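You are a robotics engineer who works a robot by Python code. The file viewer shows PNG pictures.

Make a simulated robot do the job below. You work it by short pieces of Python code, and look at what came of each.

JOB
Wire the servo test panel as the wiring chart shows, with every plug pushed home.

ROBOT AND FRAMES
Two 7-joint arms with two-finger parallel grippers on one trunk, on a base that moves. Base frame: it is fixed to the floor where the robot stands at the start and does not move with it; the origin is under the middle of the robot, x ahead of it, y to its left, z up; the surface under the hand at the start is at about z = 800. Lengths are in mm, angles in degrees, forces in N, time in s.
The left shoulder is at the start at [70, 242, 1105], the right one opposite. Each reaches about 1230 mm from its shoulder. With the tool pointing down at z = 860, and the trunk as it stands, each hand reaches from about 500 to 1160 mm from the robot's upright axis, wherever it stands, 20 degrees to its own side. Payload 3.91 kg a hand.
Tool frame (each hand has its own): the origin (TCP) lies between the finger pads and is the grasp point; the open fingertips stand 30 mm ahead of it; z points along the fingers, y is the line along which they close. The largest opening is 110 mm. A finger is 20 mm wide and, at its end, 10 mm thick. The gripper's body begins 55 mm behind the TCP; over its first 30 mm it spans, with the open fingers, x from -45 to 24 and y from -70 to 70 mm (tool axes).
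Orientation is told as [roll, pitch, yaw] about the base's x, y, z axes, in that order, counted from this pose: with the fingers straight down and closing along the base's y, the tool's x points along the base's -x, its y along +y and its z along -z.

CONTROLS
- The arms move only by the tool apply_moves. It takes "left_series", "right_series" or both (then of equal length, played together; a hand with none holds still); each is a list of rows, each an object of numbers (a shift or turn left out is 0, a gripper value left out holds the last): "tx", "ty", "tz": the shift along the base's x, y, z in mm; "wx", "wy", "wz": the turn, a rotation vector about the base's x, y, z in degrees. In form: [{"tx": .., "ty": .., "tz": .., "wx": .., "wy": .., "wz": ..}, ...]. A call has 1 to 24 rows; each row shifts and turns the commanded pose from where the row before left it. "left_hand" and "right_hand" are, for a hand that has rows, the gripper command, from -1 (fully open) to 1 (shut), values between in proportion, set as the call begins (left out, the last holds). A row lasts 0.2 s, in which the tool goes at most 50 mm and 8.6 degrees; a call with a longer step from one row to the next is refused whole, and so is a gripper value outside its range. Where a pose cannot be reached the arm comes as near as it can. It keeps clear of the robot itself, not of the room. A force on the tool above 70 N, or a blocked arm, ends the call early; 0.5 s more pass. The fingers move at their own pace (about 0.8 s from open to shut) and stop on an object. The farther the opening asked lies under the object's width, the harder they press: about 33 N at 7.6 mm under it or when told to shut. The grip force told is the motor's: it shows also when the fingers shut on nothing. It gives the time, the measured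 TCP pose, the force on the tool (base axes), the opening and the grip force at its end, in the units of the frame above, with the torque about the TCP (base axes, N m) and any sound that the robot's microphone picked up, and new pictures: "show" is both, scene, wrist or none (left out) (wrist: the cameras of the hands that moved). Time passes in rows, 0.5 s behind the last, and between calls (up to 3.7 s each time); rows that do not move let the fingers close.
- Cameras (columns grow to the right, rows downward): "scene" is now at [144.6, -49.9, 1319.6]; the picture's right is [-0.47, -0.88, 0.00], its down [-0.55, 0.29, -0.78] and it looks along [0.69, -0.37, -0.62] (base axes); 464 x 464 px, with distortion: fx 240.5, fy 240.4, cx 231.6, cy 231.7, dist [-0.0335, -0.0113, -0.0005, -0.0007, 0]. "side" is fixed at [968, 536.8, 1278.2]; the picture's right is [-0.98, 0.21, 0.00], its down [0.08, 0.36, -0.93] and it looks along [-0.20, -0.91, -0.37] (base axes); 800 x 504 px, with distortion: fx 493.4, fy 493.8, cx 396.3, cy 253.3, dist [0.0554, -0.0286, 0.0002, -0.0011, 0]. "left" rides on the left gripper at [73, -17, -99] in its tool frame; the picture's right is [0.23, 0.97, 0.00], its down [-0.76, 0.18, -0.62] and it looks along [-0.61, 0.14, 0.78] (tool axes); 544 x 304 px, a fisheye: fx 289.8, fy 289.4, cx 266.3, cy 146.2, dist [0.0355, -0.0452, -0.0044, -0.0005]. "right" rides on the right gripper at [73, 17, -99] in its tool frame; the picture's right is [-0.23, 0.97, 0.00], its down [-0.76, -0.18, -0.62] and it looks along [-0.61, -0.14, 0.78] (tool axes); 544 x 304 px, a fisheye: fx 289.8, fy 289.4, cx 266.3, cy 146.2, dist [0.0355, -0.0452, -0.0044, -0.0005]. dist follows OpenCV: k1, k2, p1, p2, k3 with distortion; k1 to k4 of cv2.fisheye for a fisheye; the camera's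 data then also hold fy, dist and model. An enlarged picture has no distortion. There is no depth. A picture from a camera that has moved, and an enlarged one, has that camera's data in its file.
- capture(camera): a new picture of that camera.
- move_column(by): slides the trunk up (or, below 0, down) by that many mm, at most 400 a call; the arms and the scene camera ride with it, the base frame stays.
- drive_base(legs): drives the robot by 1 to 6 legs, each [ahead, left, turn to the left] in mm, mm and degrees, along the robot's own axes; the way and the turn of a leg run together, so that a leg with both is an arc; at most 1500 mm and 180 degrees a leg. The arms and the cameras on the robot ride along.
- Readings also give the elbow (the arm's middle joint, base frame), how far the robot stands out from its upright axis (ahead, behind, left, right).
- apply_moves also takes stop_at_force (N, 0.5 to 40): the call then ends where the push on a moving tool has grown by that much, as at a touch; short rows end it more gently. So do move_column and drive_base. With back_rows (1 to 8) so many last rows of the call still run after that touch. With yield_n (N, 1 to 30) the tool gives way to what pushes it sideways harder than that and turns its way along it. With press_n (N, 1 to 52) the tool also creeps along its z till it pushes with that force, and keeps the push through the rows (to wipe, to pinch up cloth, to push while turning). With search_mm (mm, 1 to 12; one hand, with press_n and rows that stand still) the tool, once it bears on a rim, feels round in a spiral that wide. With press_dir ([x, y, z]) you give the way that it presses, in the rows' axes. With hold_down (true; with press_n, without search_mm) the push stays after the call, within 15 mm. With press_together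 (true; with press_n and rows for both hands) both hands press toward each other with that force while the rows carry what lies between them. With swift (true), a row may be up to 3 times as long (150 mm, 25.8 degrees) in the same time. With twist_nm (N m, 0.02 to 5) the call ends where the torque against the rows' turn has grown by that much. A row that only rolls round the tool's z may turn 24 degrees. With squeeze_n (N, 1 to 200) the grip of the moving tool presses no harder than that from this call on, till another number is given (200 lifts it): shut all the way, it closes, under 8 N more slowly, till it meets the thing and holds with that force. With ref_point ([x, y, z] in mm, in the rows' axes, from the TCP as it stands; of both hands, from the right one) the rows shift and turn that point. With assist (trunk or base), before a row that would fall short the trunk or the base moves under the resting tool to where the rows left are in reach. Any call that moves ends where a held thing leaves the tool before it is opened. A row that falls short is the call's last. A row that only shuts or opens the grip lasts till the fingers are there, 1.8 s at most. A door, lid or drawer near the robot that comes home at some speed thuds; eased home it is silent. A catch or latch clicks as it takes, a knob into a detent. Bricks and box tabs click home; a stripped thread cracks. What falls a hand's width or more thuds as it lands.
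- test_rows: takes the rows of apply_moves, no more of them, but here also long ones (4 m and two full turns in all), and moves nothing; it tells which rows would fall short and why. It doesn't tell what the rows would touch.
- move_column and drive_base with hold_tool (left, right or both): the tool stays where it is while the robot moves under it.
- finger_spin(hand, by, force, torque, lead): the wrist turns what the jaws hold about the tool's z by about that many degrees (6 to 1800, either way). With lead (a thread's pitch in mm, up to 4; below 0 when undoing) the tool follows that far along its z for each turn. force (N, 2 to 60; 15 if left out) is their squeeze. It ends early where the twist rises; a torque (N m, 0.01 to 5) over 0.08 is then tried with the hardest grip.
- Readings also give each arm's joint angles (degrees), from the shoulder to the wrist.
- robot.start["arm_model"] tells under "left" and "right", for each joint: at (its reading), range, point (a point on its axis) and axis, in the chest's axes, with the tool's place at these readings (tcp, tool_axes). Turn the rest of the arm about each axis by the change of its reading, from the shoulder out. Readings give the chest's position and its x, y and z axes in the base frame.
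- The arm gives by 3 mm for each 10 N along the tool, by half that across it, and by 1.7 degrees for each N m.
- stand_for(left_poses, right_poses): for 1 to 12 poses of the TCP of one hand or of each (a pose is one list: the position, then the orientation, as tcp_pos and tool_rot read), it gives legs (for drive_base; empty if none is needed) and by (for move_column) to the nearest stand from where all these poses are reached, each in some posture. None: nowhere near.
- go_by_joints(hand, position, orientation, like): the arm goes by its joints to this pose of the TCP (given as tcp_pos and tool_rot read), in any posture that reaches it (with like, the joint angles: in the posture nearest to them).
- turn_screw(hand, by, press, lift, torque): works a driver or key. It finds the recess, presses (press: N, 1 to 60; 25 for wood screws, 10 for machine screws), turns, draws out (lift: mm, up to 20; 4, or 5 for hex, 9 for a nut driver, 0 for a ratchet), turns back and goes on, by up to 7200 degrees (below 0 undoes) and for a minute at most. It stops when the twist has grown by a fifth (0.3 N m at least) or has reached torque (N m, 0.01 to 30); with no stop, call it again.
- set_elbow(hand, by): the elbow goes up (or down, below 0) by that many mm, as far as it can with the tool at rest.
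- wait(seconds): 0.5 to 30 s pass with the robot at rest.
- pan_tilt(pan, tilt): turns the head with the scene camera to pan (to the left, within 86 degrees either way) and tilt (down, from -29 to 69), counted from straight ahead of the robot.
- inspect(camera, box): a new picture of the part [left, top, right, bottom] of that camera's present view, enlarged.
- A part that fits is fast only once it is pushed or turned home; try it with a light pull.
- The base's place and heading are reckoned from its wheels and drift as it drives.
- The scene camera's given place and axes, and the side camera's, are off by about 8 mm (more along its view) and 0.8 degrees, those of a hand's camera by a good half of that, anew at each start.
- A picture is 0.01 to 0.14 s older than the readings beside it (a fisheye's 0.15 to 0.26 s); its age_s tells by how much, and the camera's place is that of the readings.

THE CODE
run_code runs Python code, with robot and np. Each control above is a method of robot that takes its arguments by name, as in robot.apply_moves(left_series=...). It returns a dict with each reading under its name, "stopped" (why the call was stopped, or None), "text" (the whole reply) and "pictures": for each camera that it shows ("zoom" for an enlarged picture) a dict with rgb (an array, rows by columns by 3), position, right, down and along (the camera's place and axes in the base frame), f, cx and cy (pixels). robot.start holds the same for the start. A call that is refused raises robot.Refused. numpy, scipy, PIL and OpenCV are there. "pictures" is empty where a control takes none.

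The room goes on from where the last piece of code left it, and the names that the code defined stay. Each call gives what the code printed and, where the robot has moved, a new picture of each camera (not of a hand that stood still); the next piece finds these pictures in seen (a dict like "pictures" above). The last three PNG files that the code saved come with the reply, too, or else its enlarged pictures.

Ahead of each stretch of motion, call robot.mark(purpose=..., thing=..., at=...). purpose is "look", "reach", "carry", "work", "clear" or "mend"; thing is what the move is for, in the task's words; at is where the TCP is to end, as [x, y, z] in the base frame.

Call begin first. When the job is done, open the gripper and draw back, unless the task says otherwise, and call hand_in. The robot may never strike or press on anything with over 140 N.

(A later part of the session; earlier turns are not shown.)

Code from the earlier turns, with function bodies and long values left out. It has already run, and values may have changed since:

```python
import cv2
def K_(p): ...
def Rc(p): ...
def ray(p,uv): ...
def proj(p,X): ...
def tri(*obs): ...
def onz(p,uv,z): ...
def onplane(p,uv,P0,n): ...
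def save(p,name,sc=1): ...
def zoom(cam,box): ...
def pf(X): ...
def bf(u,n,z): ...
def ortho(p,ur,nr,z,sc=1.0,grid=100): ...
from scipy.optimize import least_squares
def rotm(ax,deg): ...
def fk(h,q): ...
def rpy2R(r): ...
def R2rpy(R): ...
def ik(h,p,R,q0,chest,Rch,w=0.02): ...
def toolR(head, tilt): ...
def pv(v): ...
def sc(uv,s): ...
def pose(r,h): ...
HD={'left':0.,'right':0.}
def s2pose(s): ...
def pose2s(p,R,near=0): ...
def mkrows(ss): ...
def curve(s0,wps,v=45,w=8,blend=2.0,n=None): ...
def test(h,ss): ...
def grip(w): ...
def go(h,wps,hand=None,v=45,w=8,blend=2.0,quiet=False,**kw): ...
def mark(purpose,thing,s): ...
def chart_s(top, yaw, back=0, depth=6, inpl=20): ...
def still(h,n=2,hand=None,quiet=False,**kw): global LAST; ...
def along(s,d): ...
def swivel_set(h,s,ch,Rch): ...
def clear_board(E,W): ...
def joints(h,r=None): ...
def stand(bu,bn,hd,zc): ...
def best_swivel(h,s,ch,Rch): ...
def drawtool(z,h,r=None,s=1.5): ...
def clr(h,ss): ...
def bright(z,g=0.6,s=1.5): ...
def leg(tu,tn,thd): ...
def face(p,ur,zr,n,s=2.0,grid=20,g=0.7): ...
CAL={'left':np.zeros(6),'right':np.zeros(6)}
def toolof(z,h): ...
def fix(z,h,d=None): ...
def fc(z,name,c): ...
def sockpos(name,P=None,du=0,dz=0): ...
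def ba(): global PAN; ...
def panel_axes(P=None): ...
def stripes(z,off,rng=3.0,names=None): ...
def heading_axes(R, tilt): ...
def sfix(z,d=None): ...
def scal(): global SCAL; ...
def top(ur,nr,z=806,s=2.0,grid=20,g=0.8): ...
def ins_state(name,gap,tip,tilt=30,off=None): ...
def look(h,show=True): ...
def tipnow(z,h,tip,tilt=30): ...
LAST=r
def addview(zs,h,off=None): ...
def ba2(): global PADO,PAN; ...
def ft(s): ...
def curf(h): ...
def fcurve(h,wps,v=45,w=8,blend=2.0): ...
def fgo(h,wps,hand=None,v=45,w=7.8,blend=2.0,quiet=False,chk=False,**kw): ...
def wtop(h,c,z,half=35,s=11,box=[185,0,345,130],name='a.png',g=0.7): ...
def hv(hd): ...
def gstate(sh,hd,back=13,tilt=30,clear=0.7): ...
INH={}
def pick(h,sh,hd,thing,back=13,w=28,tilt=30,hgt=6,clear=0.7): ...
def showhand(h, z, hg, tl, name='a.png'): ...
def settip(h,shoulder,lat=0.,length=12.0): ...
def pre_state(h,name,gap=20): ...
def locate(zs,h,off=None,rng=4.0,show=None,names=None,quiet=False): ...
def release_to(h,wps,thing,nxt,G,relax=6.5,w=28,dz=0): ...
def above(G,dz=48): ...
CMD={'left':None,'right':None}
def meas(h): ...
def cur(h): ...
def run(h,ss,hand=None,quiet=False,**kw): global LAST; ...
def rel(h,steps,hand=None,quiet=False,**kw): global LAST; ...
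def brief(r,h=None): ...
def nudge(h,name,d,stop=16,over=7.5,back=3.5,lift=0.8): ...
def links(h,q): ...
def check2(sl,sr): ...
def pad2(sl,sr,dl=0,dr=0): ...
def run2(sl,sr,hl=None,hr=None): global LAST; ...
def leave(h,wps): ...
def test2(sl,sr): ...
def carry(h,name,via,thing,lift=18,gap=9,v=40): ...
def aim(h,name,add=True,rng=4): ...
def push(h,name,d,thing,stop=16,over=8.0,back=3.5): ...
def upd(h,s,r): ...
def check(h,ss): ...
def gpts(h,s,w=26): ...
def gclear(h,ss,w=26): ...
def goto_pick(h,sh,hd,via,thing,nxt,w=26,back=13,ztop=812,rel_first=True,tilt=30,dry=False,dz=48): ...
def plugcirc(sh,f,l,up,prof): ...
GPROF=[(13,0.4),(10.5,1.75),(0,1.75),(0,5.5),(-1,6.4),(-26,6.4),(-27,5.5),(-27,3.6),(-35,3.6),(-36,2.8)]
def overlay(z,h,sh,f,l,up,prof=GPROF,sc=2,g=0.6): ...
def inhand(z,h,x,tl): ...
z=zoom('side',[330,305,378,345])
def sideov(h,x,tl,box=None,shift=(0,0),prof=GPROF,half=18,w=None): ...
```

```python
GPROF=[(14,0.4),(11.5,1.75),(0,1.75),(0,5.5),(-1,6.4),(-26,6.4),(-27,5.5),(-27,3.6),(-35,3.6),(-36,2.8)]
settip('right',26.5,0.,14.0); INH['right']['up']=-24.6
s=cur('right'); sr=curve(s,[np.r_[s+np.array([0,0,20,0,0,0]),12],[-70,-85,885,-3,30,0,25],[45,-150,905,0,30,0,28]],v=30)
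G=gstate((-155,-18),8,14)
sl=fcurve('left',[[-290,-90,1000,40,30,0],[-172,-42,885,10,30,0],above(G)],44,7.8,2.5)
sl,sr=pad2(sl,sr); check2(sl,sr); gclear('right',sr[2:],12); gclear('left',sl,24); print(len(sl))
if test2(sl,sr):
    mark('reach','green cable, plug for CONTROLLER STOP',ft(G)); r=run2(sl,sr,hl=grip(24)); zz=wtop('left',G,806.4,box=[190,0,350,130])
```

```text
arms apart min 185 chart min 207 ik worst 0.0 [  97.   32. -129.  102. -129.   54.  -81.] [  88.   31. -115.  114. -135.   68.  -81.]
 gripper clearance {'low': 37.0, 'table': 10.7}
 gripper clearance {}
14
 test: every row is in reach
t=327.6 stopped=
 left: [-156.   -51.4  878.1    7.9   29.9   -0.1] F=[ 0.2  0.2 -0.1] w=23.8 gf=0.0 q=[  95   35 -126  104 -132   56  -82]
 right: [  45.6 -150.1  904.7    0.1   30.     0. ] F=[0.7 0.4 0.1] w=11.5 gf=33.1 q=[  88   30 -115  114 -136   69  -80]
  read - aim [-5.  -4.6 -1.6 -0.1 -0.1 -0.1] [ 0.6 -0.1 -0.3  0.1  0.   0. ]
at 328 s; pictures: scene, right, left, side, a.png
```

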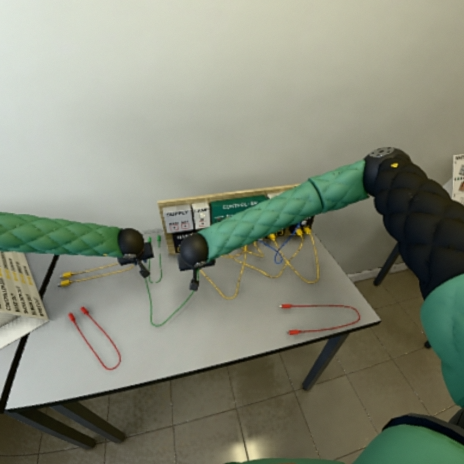

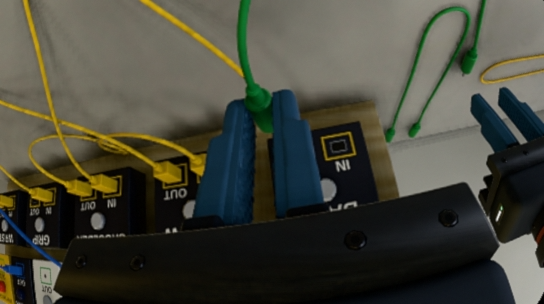

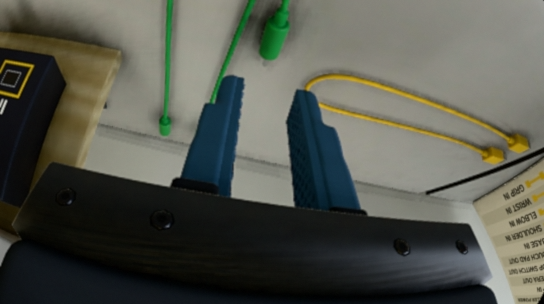

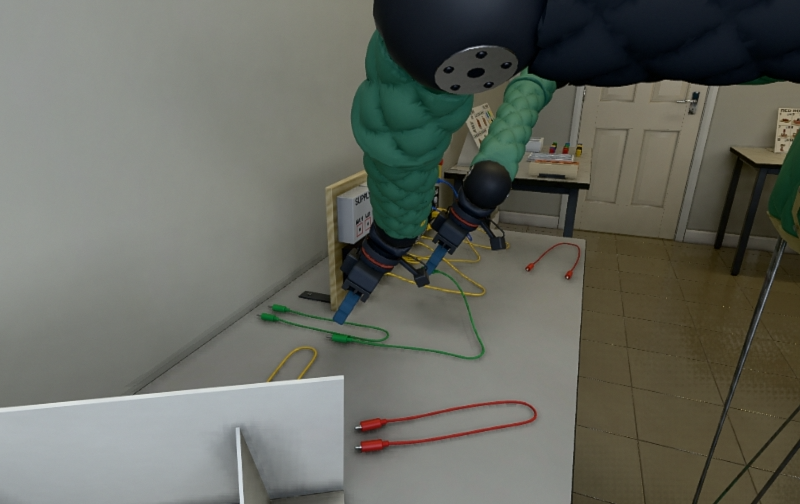

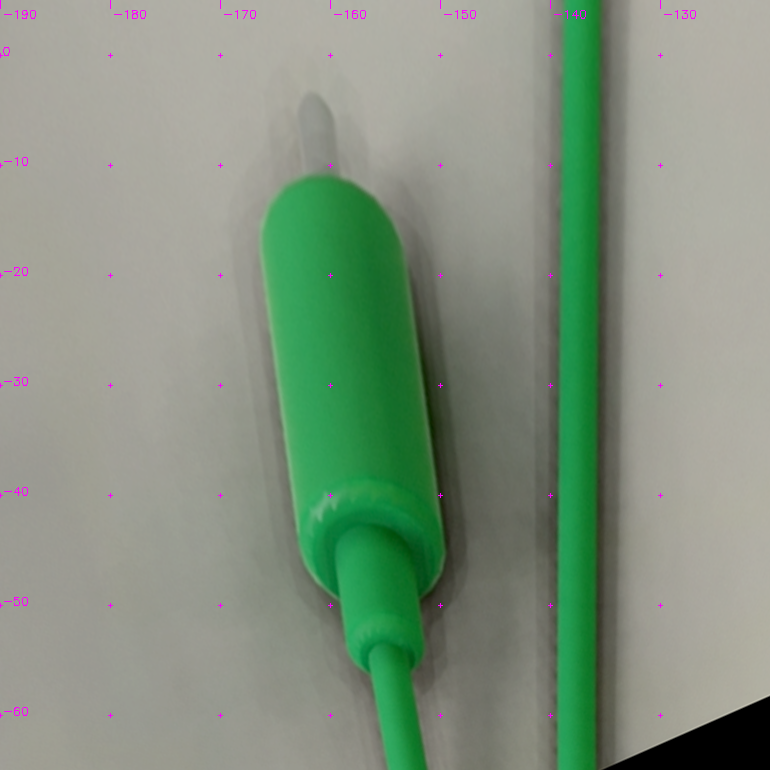

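```python
zz=wtop('left',G,806.4,box=[190,0,350,130]); print(pose2s(*toolof(zz,'left')), meas('left'), cur('left'), ft(above(G)))
```

```text
[-157.2  -45.   877.4    7.8   29.7    0.1] [-156.   -51.4  878.1    7.9   29.9   -0.1] [-153.5  -49.   878.9    8.    29.9   -0. ] [-151.   -46.7  879.7    8.    30.     0. ]
at 328 s; pictures: a.png
```

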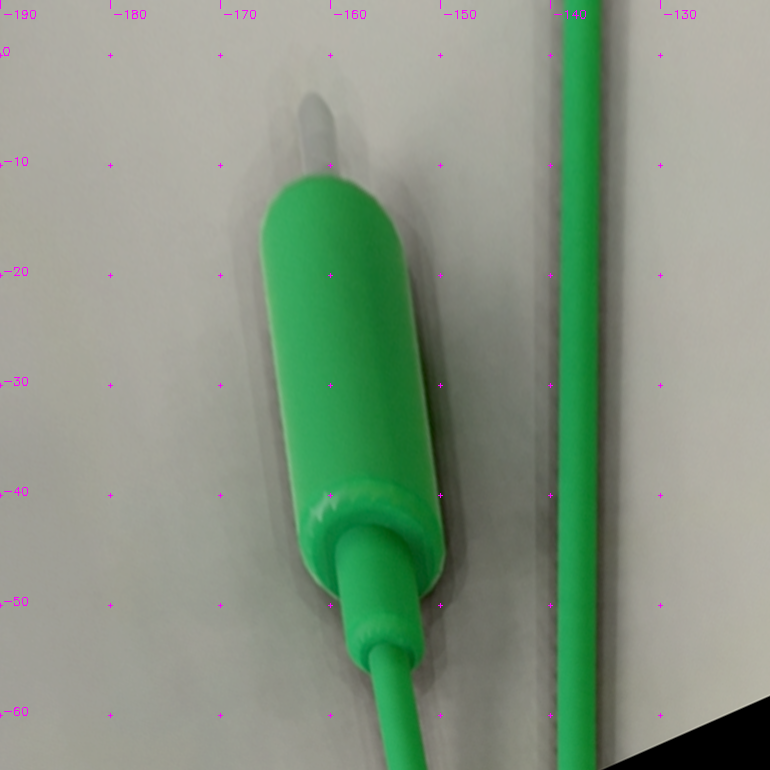

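```python
c=robot.capture(camera='left'); print([k for k in c.keys()]); 
if 'left_tcp_pos' in c: print(pose2s(*pose(c,'left'),8), pose2s(*pose(c,'right'),0), c['chest position'])
```

```text
['stopped', 'text', 'taken', 'pictures']
at 328 s; pictures: none, as the robot has not moved
```

```python
def sync(h):
    z=zoom(h,[215,50,315,150]); s=pose2s(*toolof(z,h),HD[h]); CMD[h]=s; return s
print(sync('left'), pose2s(*toolof(zoom('right',[215,50,315,150]),'right')))
r=pick('left',(-160.1,-17.6),7.3,'green cable, plug for CONTROLLER STOP',w=20,back=15,hgt=6.4,clear=0.3)
z=zoom('left',[232,72,302,142]); save(overlay(z,'left',*inhand(z,'left',[29,0,INH['left']['up'],0,0],INH['left']['tilt']),GPROF,sc=1.6),'b.png')
```

```text
[-155.6  -49.5  878.     8.1   29.9   -0.1] [  46.3 -149.4  903.1    0.2   29.8    0.1]
t=329.7 stopped=
 left: [-153.1  -47.2  833.3    7.3   30.     0.2] F=[0.8 0.  1.9] w=11.5 gf=33.6 q=[  91   34 -126  101 -135   54  -81]
axis height -26.8 tilt 30.0
at 330 s; pictures: scene, left, side, a.png, b.png
```

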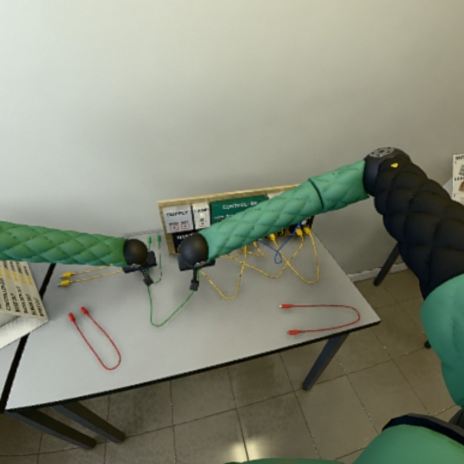

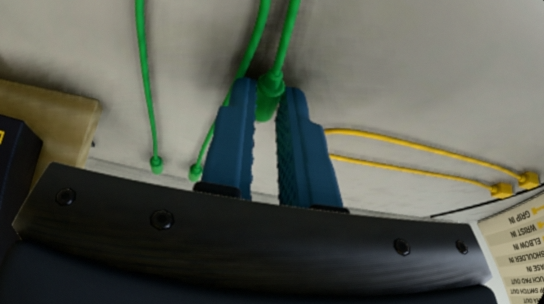

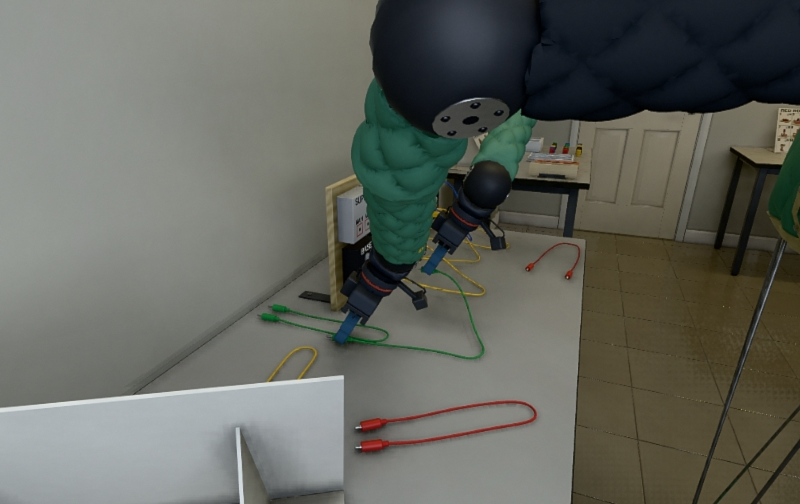

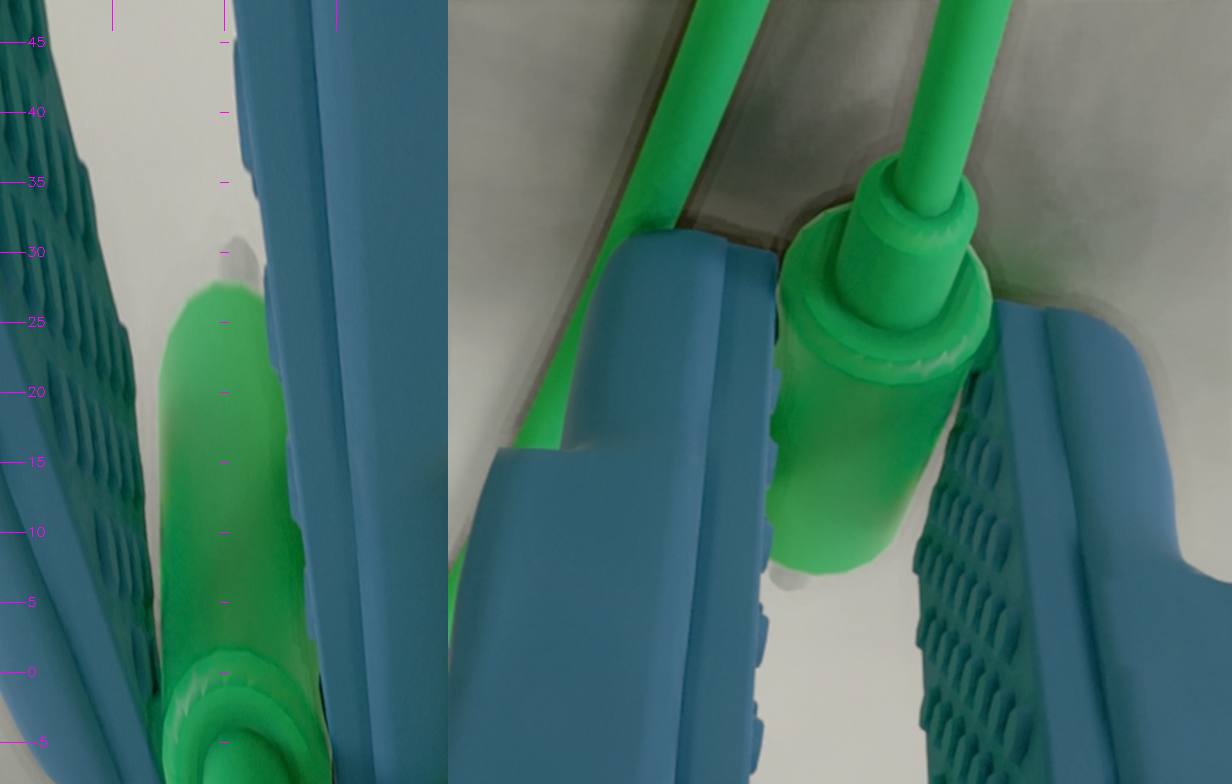

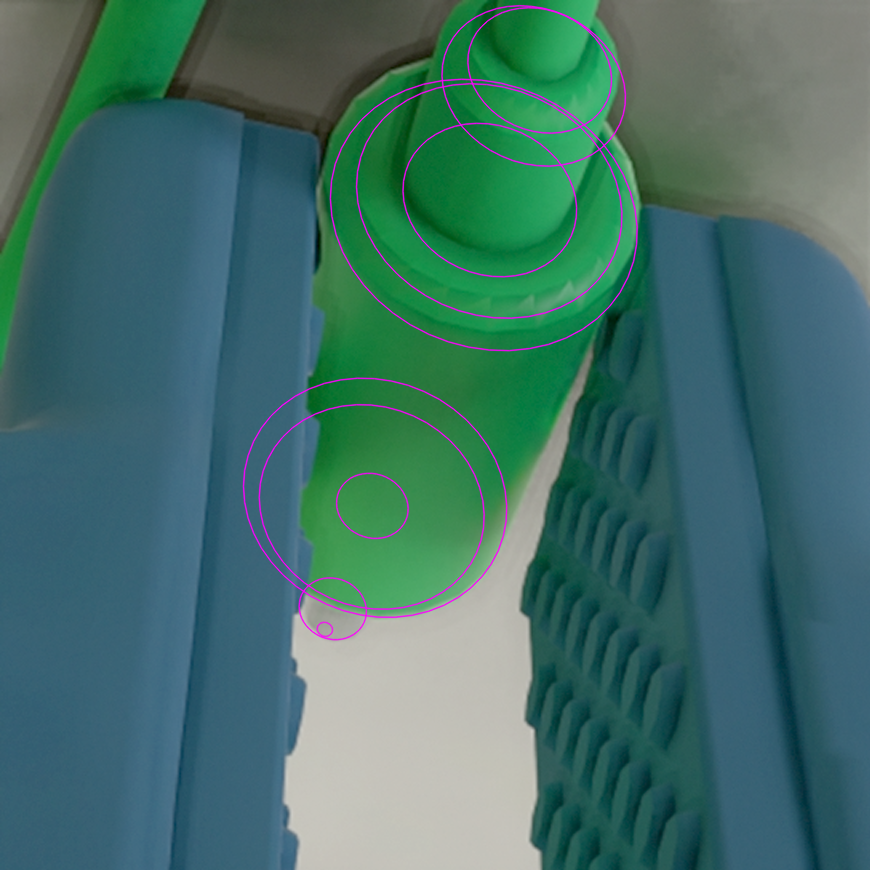

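```python
from scipy.ndimage import map_coordinates, distance_transform_edt, gaussian_filter
def colmask(z,col):
    a=np.array(z['rgb']).astype(float)+2; a=gaussian_filter(a,(0.8,0.8,0)); r,g,b=a[...,0],a[...,1],a[...,2]
    if col=='g': m=(g-np.maximum(r,b))/g; pl=m>0.14
    else: m=(r-np.maximum(g,b))/r; pl=m>0.25
    fin=(b-r)/b>0.25; fin&=~pl
    return pl,fin
def silpts(z,col):
    pl,fin=colmask(z,col); cs,_=cv2.findContours(pl.astype(np.uint8),cv2.RETR_LIST,cv2.CHAIN_APPROX_NONE); P=np.vstack([c[:,0] for c in cs if len(c)>60]).astype(float)
    df=distance_transform_edt(~fin); H,W=pl.shape
    k=(df[P[:,1].astype(int),P[:,0].astype(int)]>9)&(P.min(1)>3)&(P[:,0]<W-4)&(P[:,1]<H-4); return P[k][::3]
def sdist(P,hulls):
    out=np.full(len(P),1e9)
    for Hh in hulls:
        Hh=Hh.astype(np.float32).reshape(-1,1,2); out=np.minimum(out,np.array([-cv2.pointPolygonTest(Hh,(float(p[0]),float(p[1])),True) for p in P]))
    return out
def hullsof(z,h,pose4,prof,groups):
    C=plugcirc(*pose4,prof); zf=fix(z,h) if h else z; uv=[proj(zf,c) for c in C]
    return [cv2.convexHull(np.vstack([uv[i] for i in g]).astype(np.float32))[:,0] for g in groups]
def mkprof(L,r,rl,rr,pl=14,pr=1.75,e=1.0): return [(pl,0.4),(pl-2.5,pr),(0,pr),(0,r-e),(-e,r),(-L+e,r),(-L,r-e),(-L,rr),(-L-rl+0.8,rr),(-L-rl,rr-0.8)]
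GR=[[3,4,5,6],[7,8,9]]
# dimensions from the view of the plug lying on the table
P=silpts(zz,'g') if False else None
zt=dict(zz); zt['rgb']=(255*(np.array(zz['rgb'])/255.)**(1/0.7)).astype(np.uint8); P=silpts(zt,'g')
eu,en,ez=panel_axes()
def tp(x):
    a=np.radians(x[2]); f=en*np.cos(a)-eu*np.sin(a); l=-eu*np.cos(a)-en*np.sin(a); return bf(x[0],x[1],800+x[4]),f,l,ez
x=np.array([-160.1,-17.6,7.3,27.5,6.5,9,3.6])
for th in (12,6,4):
    k=np.abs(sdist(P,hullsof(zt,None,tp(x),mkprof(*x[3:]),GR)))<th
    o=least_squares(lambda x:sdist(P[k],hullsof(zt,None,tp(x),mkprof(*x[3:]),GR))+0.5,x,loss='cauchy',f_scale=0.7,diff_step=None,x_scale=1,jac='3-point') if False else least_squares(lambda dx:sdist(P[k],hullsof(zt,None,tp(x+dx-1),mkprof(*(x+dx-1)[3:]),GR))+0.5,np.ones(7),loss='cauchy',f_scale=0.7,diff_step=0.03); x=x+o.x-1
print(x.round(2),k.sum(),np.std(o.fun))
save(sideov('left',[28.5,0,-26.8,0,0],30.0,shift=(-58,27)),'a.png')
```

```text
[-159.5  -18.2    7.2   28.2    6.8    8.8    3.8] 129 0.9135810897663493
at 330 s; pictures: a.png
```

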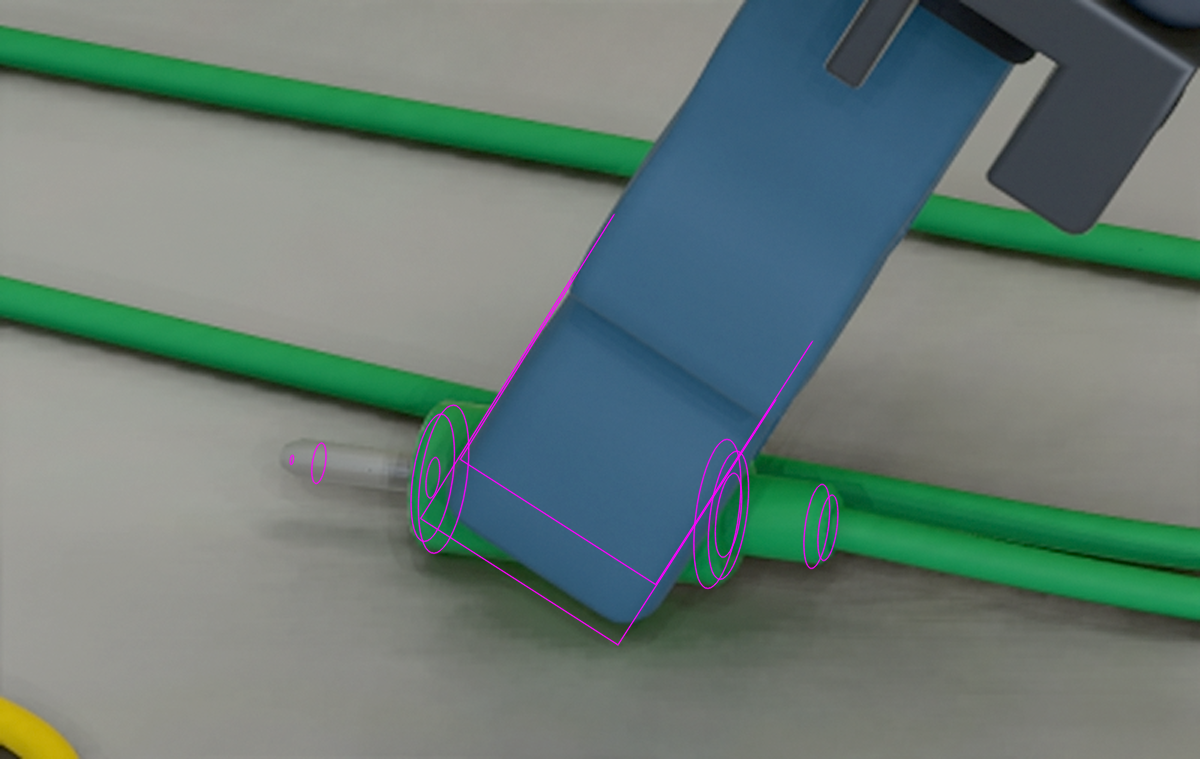

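```python
GP=mkprof(28.1,6.65,8.9,3.75)
def fitin(h,x0,col='g',prof=None,sig=(5,1,0.8,1.5,1.0),show=True,plen=14):
    prof=GP if prof is None else prof
    z=zoom(h,[228,58,308,138]); P=silpts(z,col); tl=INH[h]['tilt']; x0=np.array(x0,float); x=x0.copy()
    for th in (22,10,5):
        k=np.abs(sdist(P,hullsof(z,h,inhand(z,h,x,tl),prof,GR)))<th
        o=least_squares(lambda dx:np.r_[(sdist(P[k],hullsof(z,h,inhand(z,h,x+dx-1,tl),prof,GR))+0.5)/4,(x+dx-1-x0)/np.array(sig)],np.ones(5),loss='soft_l1',f_scale=0.5,diff_step=0.03); x=x+o.x-1
    tip=np.array([x[0]+plen,x[1]+plen*np.radians(x[4]),x[2]-plen*np.radians(x[3])])
    print(h,'fit fwd lat up pitch yaw',x.round(2).tolist(),'n',k.sum(),'rms %.2f'%(np.std(o.fun[:-5])*4),'tip',tip.round(2).tolist())
    im=overlay(z,h,*inhand(z,h,x,tl),prof,sc=1.3)
    for p in P[k]: cv2.circle(im,(int(p[0]*1.3),int(p[1]*1.3)),1,(255,255,0),-1)
    return x,tip,im
xl,tl_,i1=fitin('left',[28.5,0,-26.7,0,0]); xr,tr_,i2=fitin('right',[26.5,0,-24.6,0,0]); save(np.hstack([i1,i2]),'a.png')
```

```text
left fit fwd lat up pitch yaw [28.49, -0.18, -26.7, 0.34, 0.56] n 147 rms 1.55 tip [42.49, -0.05, -26.78]
right fit fwd lat up pitch yaw [30.3, 0.02, -26.56, -0.23, 0.6] n 113 rms 1.15 tip [44.3, 0.17, -26.5]
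at 330 s; pictures: a.png
```

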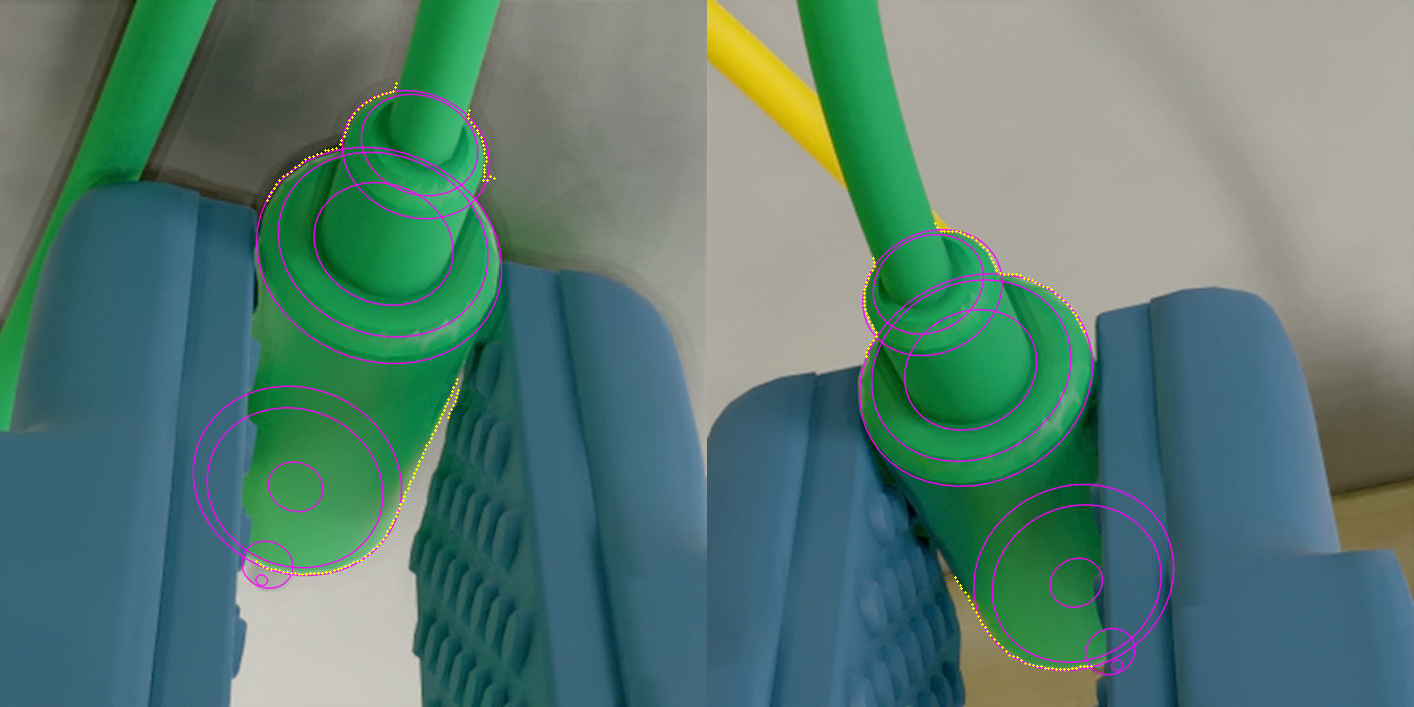

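```python
def slip(h):
    z=zoom(h,[215,50,315,150]); a=bright(INH[h]['z'],0.7,1); b=bright(z,0.7,1); e=cv2.Canny(cv2.GaussianBlur(a,(3,3),0),25,70)>0; b[e]=(255,0,255); return b
save(slip('right'),'b.png',1.5)
save(sideov('right',[26.5,0,-24.6,0,0],29.9,shift=(-58,27),half=15,prof=GP),'a.png')
print(CAL)
```

```text
{'left': array([-4.1,  1.3,  2.6,  0. ,  0.2,  0.3]), 'right': array([ 2.4,  2.8,  3.6,  0. , -0.2,  0.6])}
at 330 s; pictures: b.png, a.png
```

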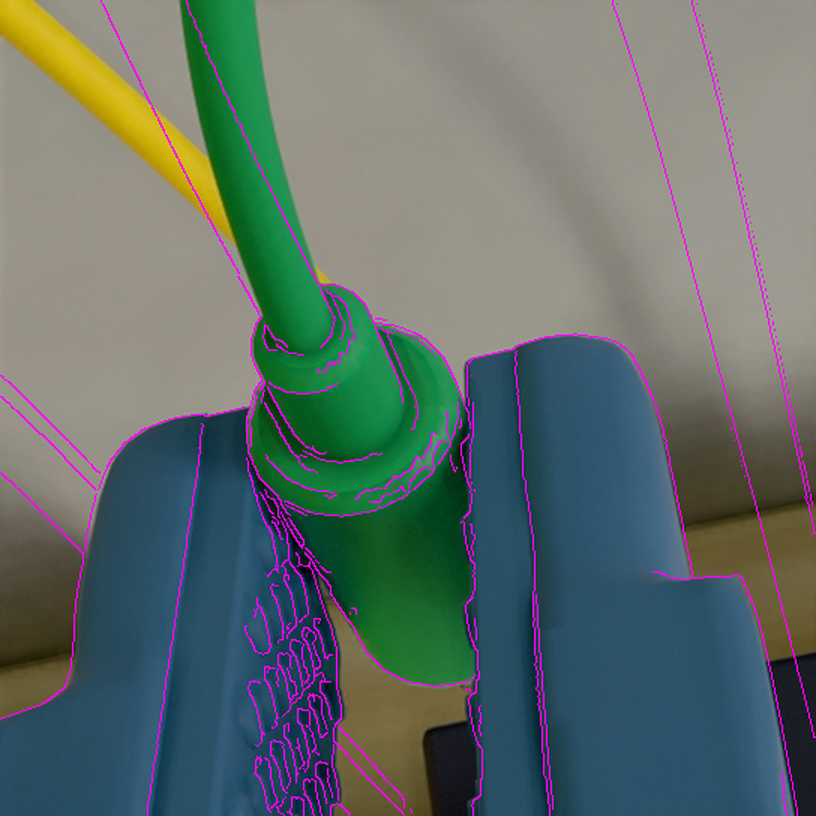

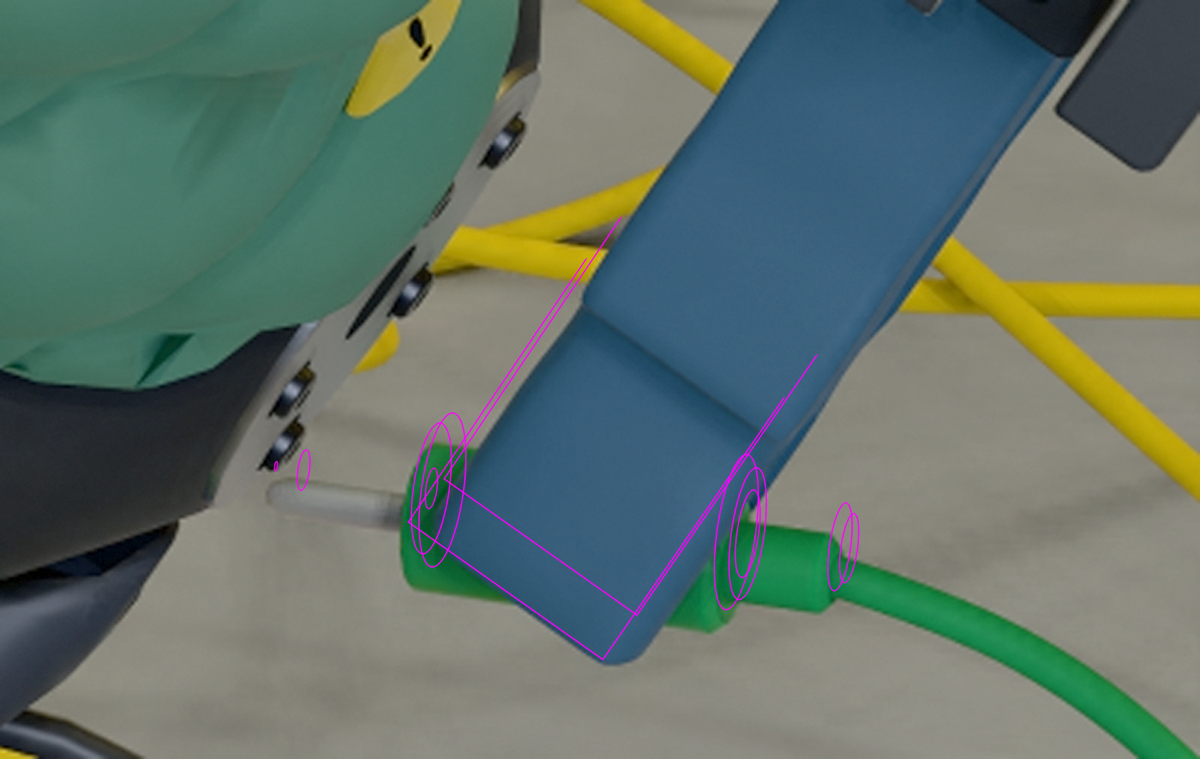

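```python
settip('right',26.8,0.05,14.0); INH['right']['up']=-24.8; settip('right',26.8,0.05,14.0)
INH['left']['up']=-26.8; settip('left',28.6,-0.1,14.0)
def cpath(h,name,via,lift=18,gap=9,v=40,n=None):
    pre=pre_state(h,name,gap); s=cur(h)
    wp=([np.r_[s+np.array([0,0,lift,0,0,0]),12]] if lift else [])+via+[np.r_[pre+np.array([0,-34,0,0,0,0]),28],np.r_[pre+np.array([0,-8,0,0,0,0]),13],np.r_[pre,6]]
    return curve(s,wp,v=v,n=n)
sl=cpath('left','STOP',[[-125,-100,900,5,30,0,32],[20,-165,990,0,30,0],[215,-150,998,0,30,0]],gap=10)
sr=cpath('right','STOPSW',[[120,-175,965,0,30,0,24],[260,-185,1005,0,30,0],[485,-150,998,0,30,0]],lift=0,gap=10,n=len(sl)-1)
print(len(sl),np.linalg.norm(sl[:,:3]-sr[:,:3],axis=1).round(), np.linalg.norm(np.diff(sr[:,:3],axis=0),axis=1).max())
check2(sl,sr); gclear('left',sl[3:],12); gclear('right',sr,12); gclear('right',pre_state('right','STOPSW',-14),12); test2(sl,sr)
```

```text
23 [237. 242. 254. 263. 262. 261. 261. 263. 266. 269. 272. 272. 272. 272. 271. 271. 270. 270. 270. 270. 270. 270. 270.] 39.73394475196309
 arms apart min 196 chart min 227 ik worst 0.0 [  94.   -2. -112.   82. -115.   68.  -86.] [ 103.   69. -123.  100. -110.   44. -138.]
 gripper clearance {'up': 29.3, 'table': 29.0}
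 gripper clearance {'up': 26.4, 'stop': 25.4}
 gripper clearance {'board': 33.4, 'low': 34.3, 'up': 2.4, 'stop': 4.6}
 test: every row is in reach
at 330 s; pictures: scene, side
```

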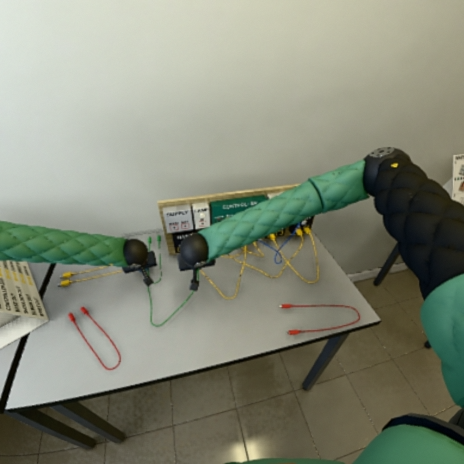

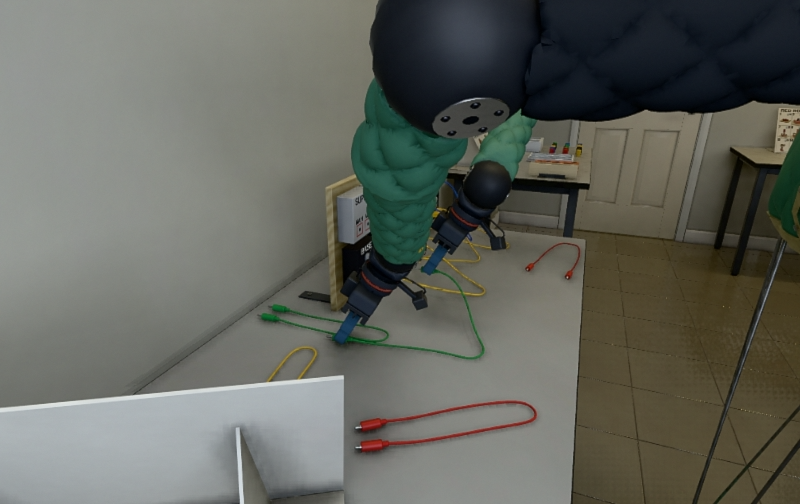

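```python
sl=cpath('left','STOP',[[-125,-100,900,5,30,0,32],[20,-165,995,0,30,0],[235,-155,1008,0,30,0]],gap=10)
sr=cpath('right','STOPSW',[[120,-175,965,0,30,0,24],[260,-185,1008,0,30,0],[505,-155,1004,0,30,0]],lift=0,gap=10,n=len(sl)-1)
mark('carry','green cable, plugs into CONTROLLER STOP and STOP SWITCH OUT',pre_state('left','STOP',-14))
r=run2(sl,sr)
dl=aim('left','STOP'); import shutil; shutil.copy('a.png','b.png'); from PIL import Image; Image.open('b.png').save('b.png')
dr=aim('right','STOPSW')
```

```text
t=335.2 stopped=
 left: [279.6 -57.6 996.6  -0.2  30.1   0.2] F=[-0.9  0.  -0.6] w=11.4 gf=32.9 q=[  96   -1 -112   85 -114   68  -85]
 right: [548.2 -55.2 994.5   0.3  29.7  -0.1] F=[-0.1  0.7 -0.4] w=11.5 gf=33.3 q=[ 106   69 -124  102 -110   45 -137]
  read - aim [ 4.   1.4  0.6 -0.4  0.1  0.2] [ 2.5  0.9  0.5  0.1 -0.2 -0.1]
locate off [-2.81, -1.4, 0.32] turn [0.22, 0.21, -0.13] n 330 good 329 rms 0.06 ['AUX', 'BASEIN', 'BASEOUT', 'BUS', 'CAMERA', 'ELBOWIN', 'ELBOWOUT', 'GRIPIN', 'LAMP', 'MAIN', 'POWER', 'SHOULDERIN', 'STOP', 'TOUCH', 'TOUCHPAD', 'USB']
socket - tip [-5.7  6.8  0.5] tool [278.3 -57.4 995.6  -0.   30.2   0.1] tilt at grip 30.0
locate off [0.0, -0.92, -0.26] turn [0.18, 0.16, -0.02] n 126 good 126 rms 0.04 ['CAMERA', 'GRIPIN', 'GRIPOUT', 'SHOULDEROUT', 'STOPSW', 'TOUCH', 'TOUCHPAD', 'WRISTOUT']
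socket - tip [-3.3  9.1  0.9] tool [549.  -56.1 992.9   0.5  29.7  -0.1] tilt at grip 29.9
at 335 s; pictures: scene, right, left, side, b.png, a.png
```

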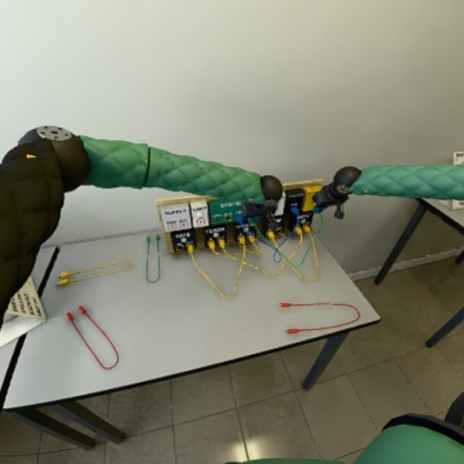

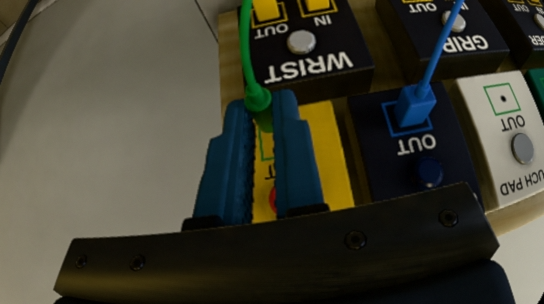

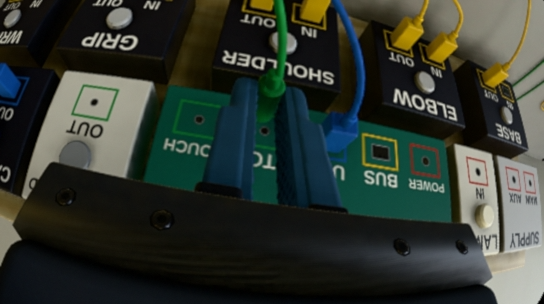

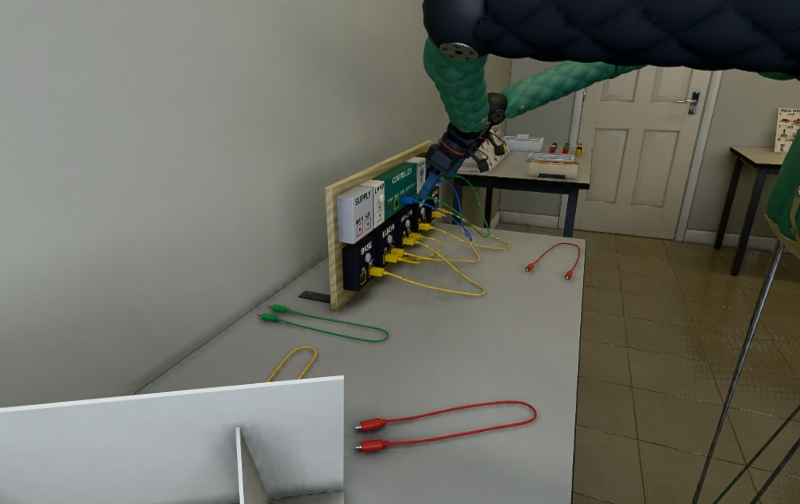

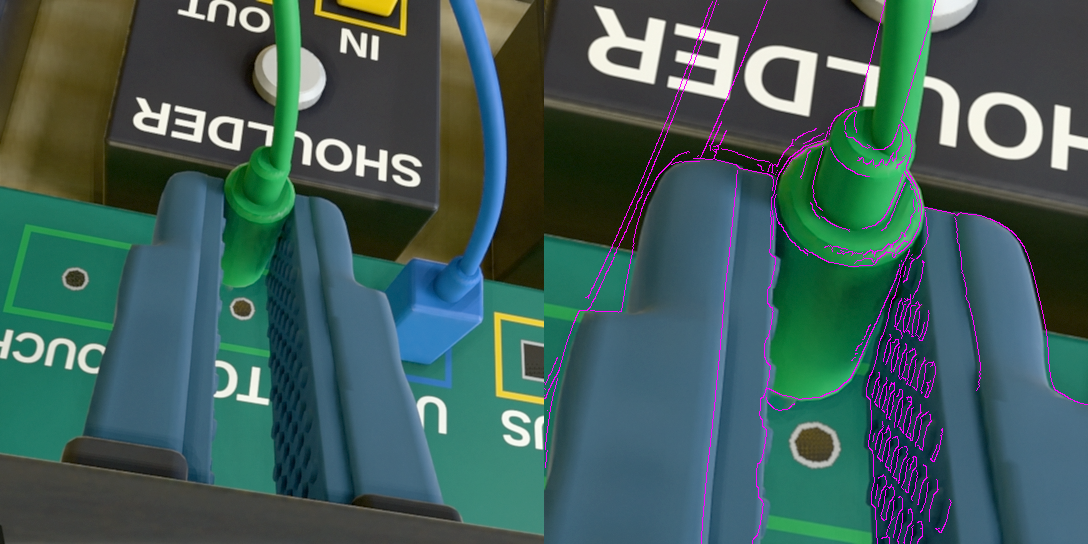

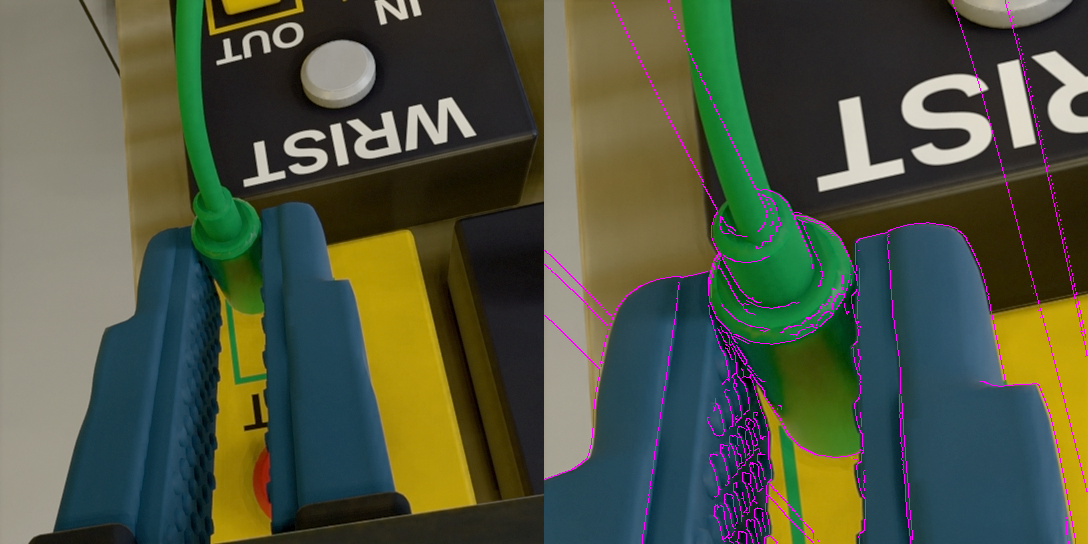

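```python
dl=aim('left','STOP',add=False); dr=aim('right','STOPSW',add=False)
z=zoom('scene',[295,172,345,222]); save(bright(z,0.7,2),'a.png')
z=zoom('side',[415,135,478,175]); save(bright(z,0.7,1),'b.png')
```

```text
locate off [-2.82, -1.4, 0.32] turn [0.22, 0.21, -0.13] n 330 good 329 rms 0.06 ['AUX', 'BASEIN', 'BASEOUT', 'BUS', 'CAMERA', 'ELBOWIN', 'ELBOWOUT', 'GRIPIN', 'LAMP', 'MAIN', 'POWER', 'SHOULDERIN', 'STOP', 'TOUCH', 'TOUCHPAD', 'USB']
socket - tip [-5.7  6.8  0.5] tool [278.3 -57.4 995.6  -0.   30.2   0.1] tilt at grip 30.0
locate off [0.0, -0.92, -0.25] turn [0.18, 0.16, -0.02] n 127 good 127 rms 0.04 ['CAMERA', 'GRIPIN', 'GRIPOUT', 'SHOULDEROUT', 'STOPSW', 'TOUCH', 'TOUCHPAD', 'WRISTOUT']
socket - tip [-3.3  9.1  0.9] tool [549.  -56.1 992.9   0.5  29.7  -0.1] tilt at grip 29.9
at 335 s; pictures: a.png, b.png
```

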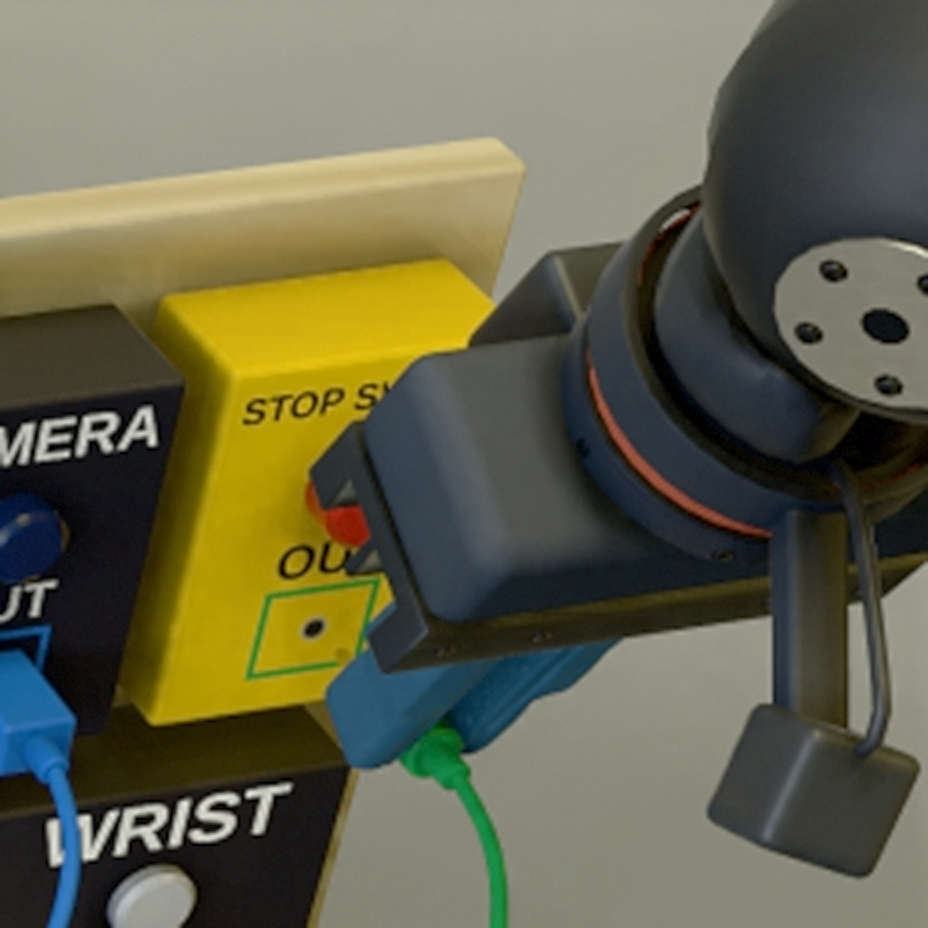

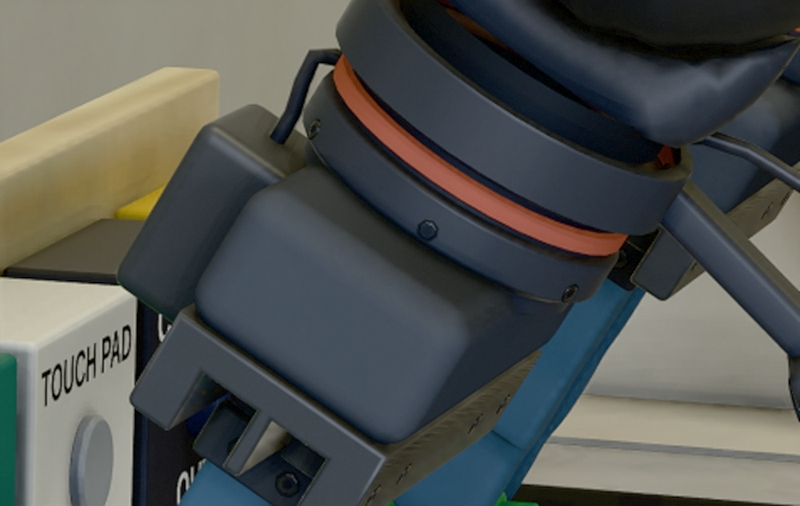

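```python
def rel2(dl,dr,k=2):
    sl=np.array([cur('left')+np.r_[np.array(dl)*t,0,0,0] for t in np.linspace(0,1,k+1)]); sr=np.array([cur('right')+np.r_[np.array(dr)*t,0,0,0] for t in np.linspace(0,1,k+1)]); return run2(sl,sr)
mark('work','green cable, plug into CONTROLLER STOP',pre_state('left','STOP',-14))
r=rel2([dl[0],dl[1]-3.3,dl[2]],[dr[0],dr[1]-3.3,dr[2]])
dr=aim('right','STOPSW'); shutil.copy('a.png','b.png'); Image.open('b.png').save('b.png'); dl=aim('left','STOP')
```

```text
t=336.1 stopped=
 left: [274.7 -53.8 997.3  -0.2  30.1   0.2] F=[ 1.  -0.2  0.2] w=11.4 gf=33.0 q=[  96    0 -112   85 -114   68  -85]
 right: [544.6 -49.1 995.1   0.3  29.7  -0.1] F=[ 0.8 -0.3 -0.8] w=11.5 gf=32.9 q=[ 106   69 -124  102 -110   45 -137]
  read - aim [ 2.9  1.   0.4 -0.2  0.   0.1] [ 1.   0.8 -0.1  0.  -0.1 -0.1]
locate off [-0.39, -2.71, 0.68] turn [0.16, 0.13, -0.06] n 101 good 101 rms 0.04 ['CAMERA', 'GRIPIN', 'GRIPOUT', 'STOPSW', 'TOUCH', 'TOUCHPAD', 'WRISTOUT']
socket - tip [ 1.6  2.9 -0.8] tool [543.8 -51.7 995.7   0.5  29.6  -0.1] tilt at grip 29.9
locate off [-1.45, -0.34, -0.11] turn [0.14, 0.15, -0.14] n 322 good 319 rms 0.06 ['AUX', 'BASEIN', 'BASEOUT', 'BUS', 'CAMERA', 'ELBOWIN', 'ELBOWOUT', 'LAMP', 'MAIN', 'POWER', 'SHOULDERIN', 'STOP', 'TOUCH', 'TOUCHPAD', 'USB']
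socket - tip [ 0.6  3.1 -1.1] tool [273.3 -52.5 996.9  -0.1  30.1   0.1] tilt at grip 30.0
at 336 s; pictures: scene, right, left, side, b.png, a.png
```

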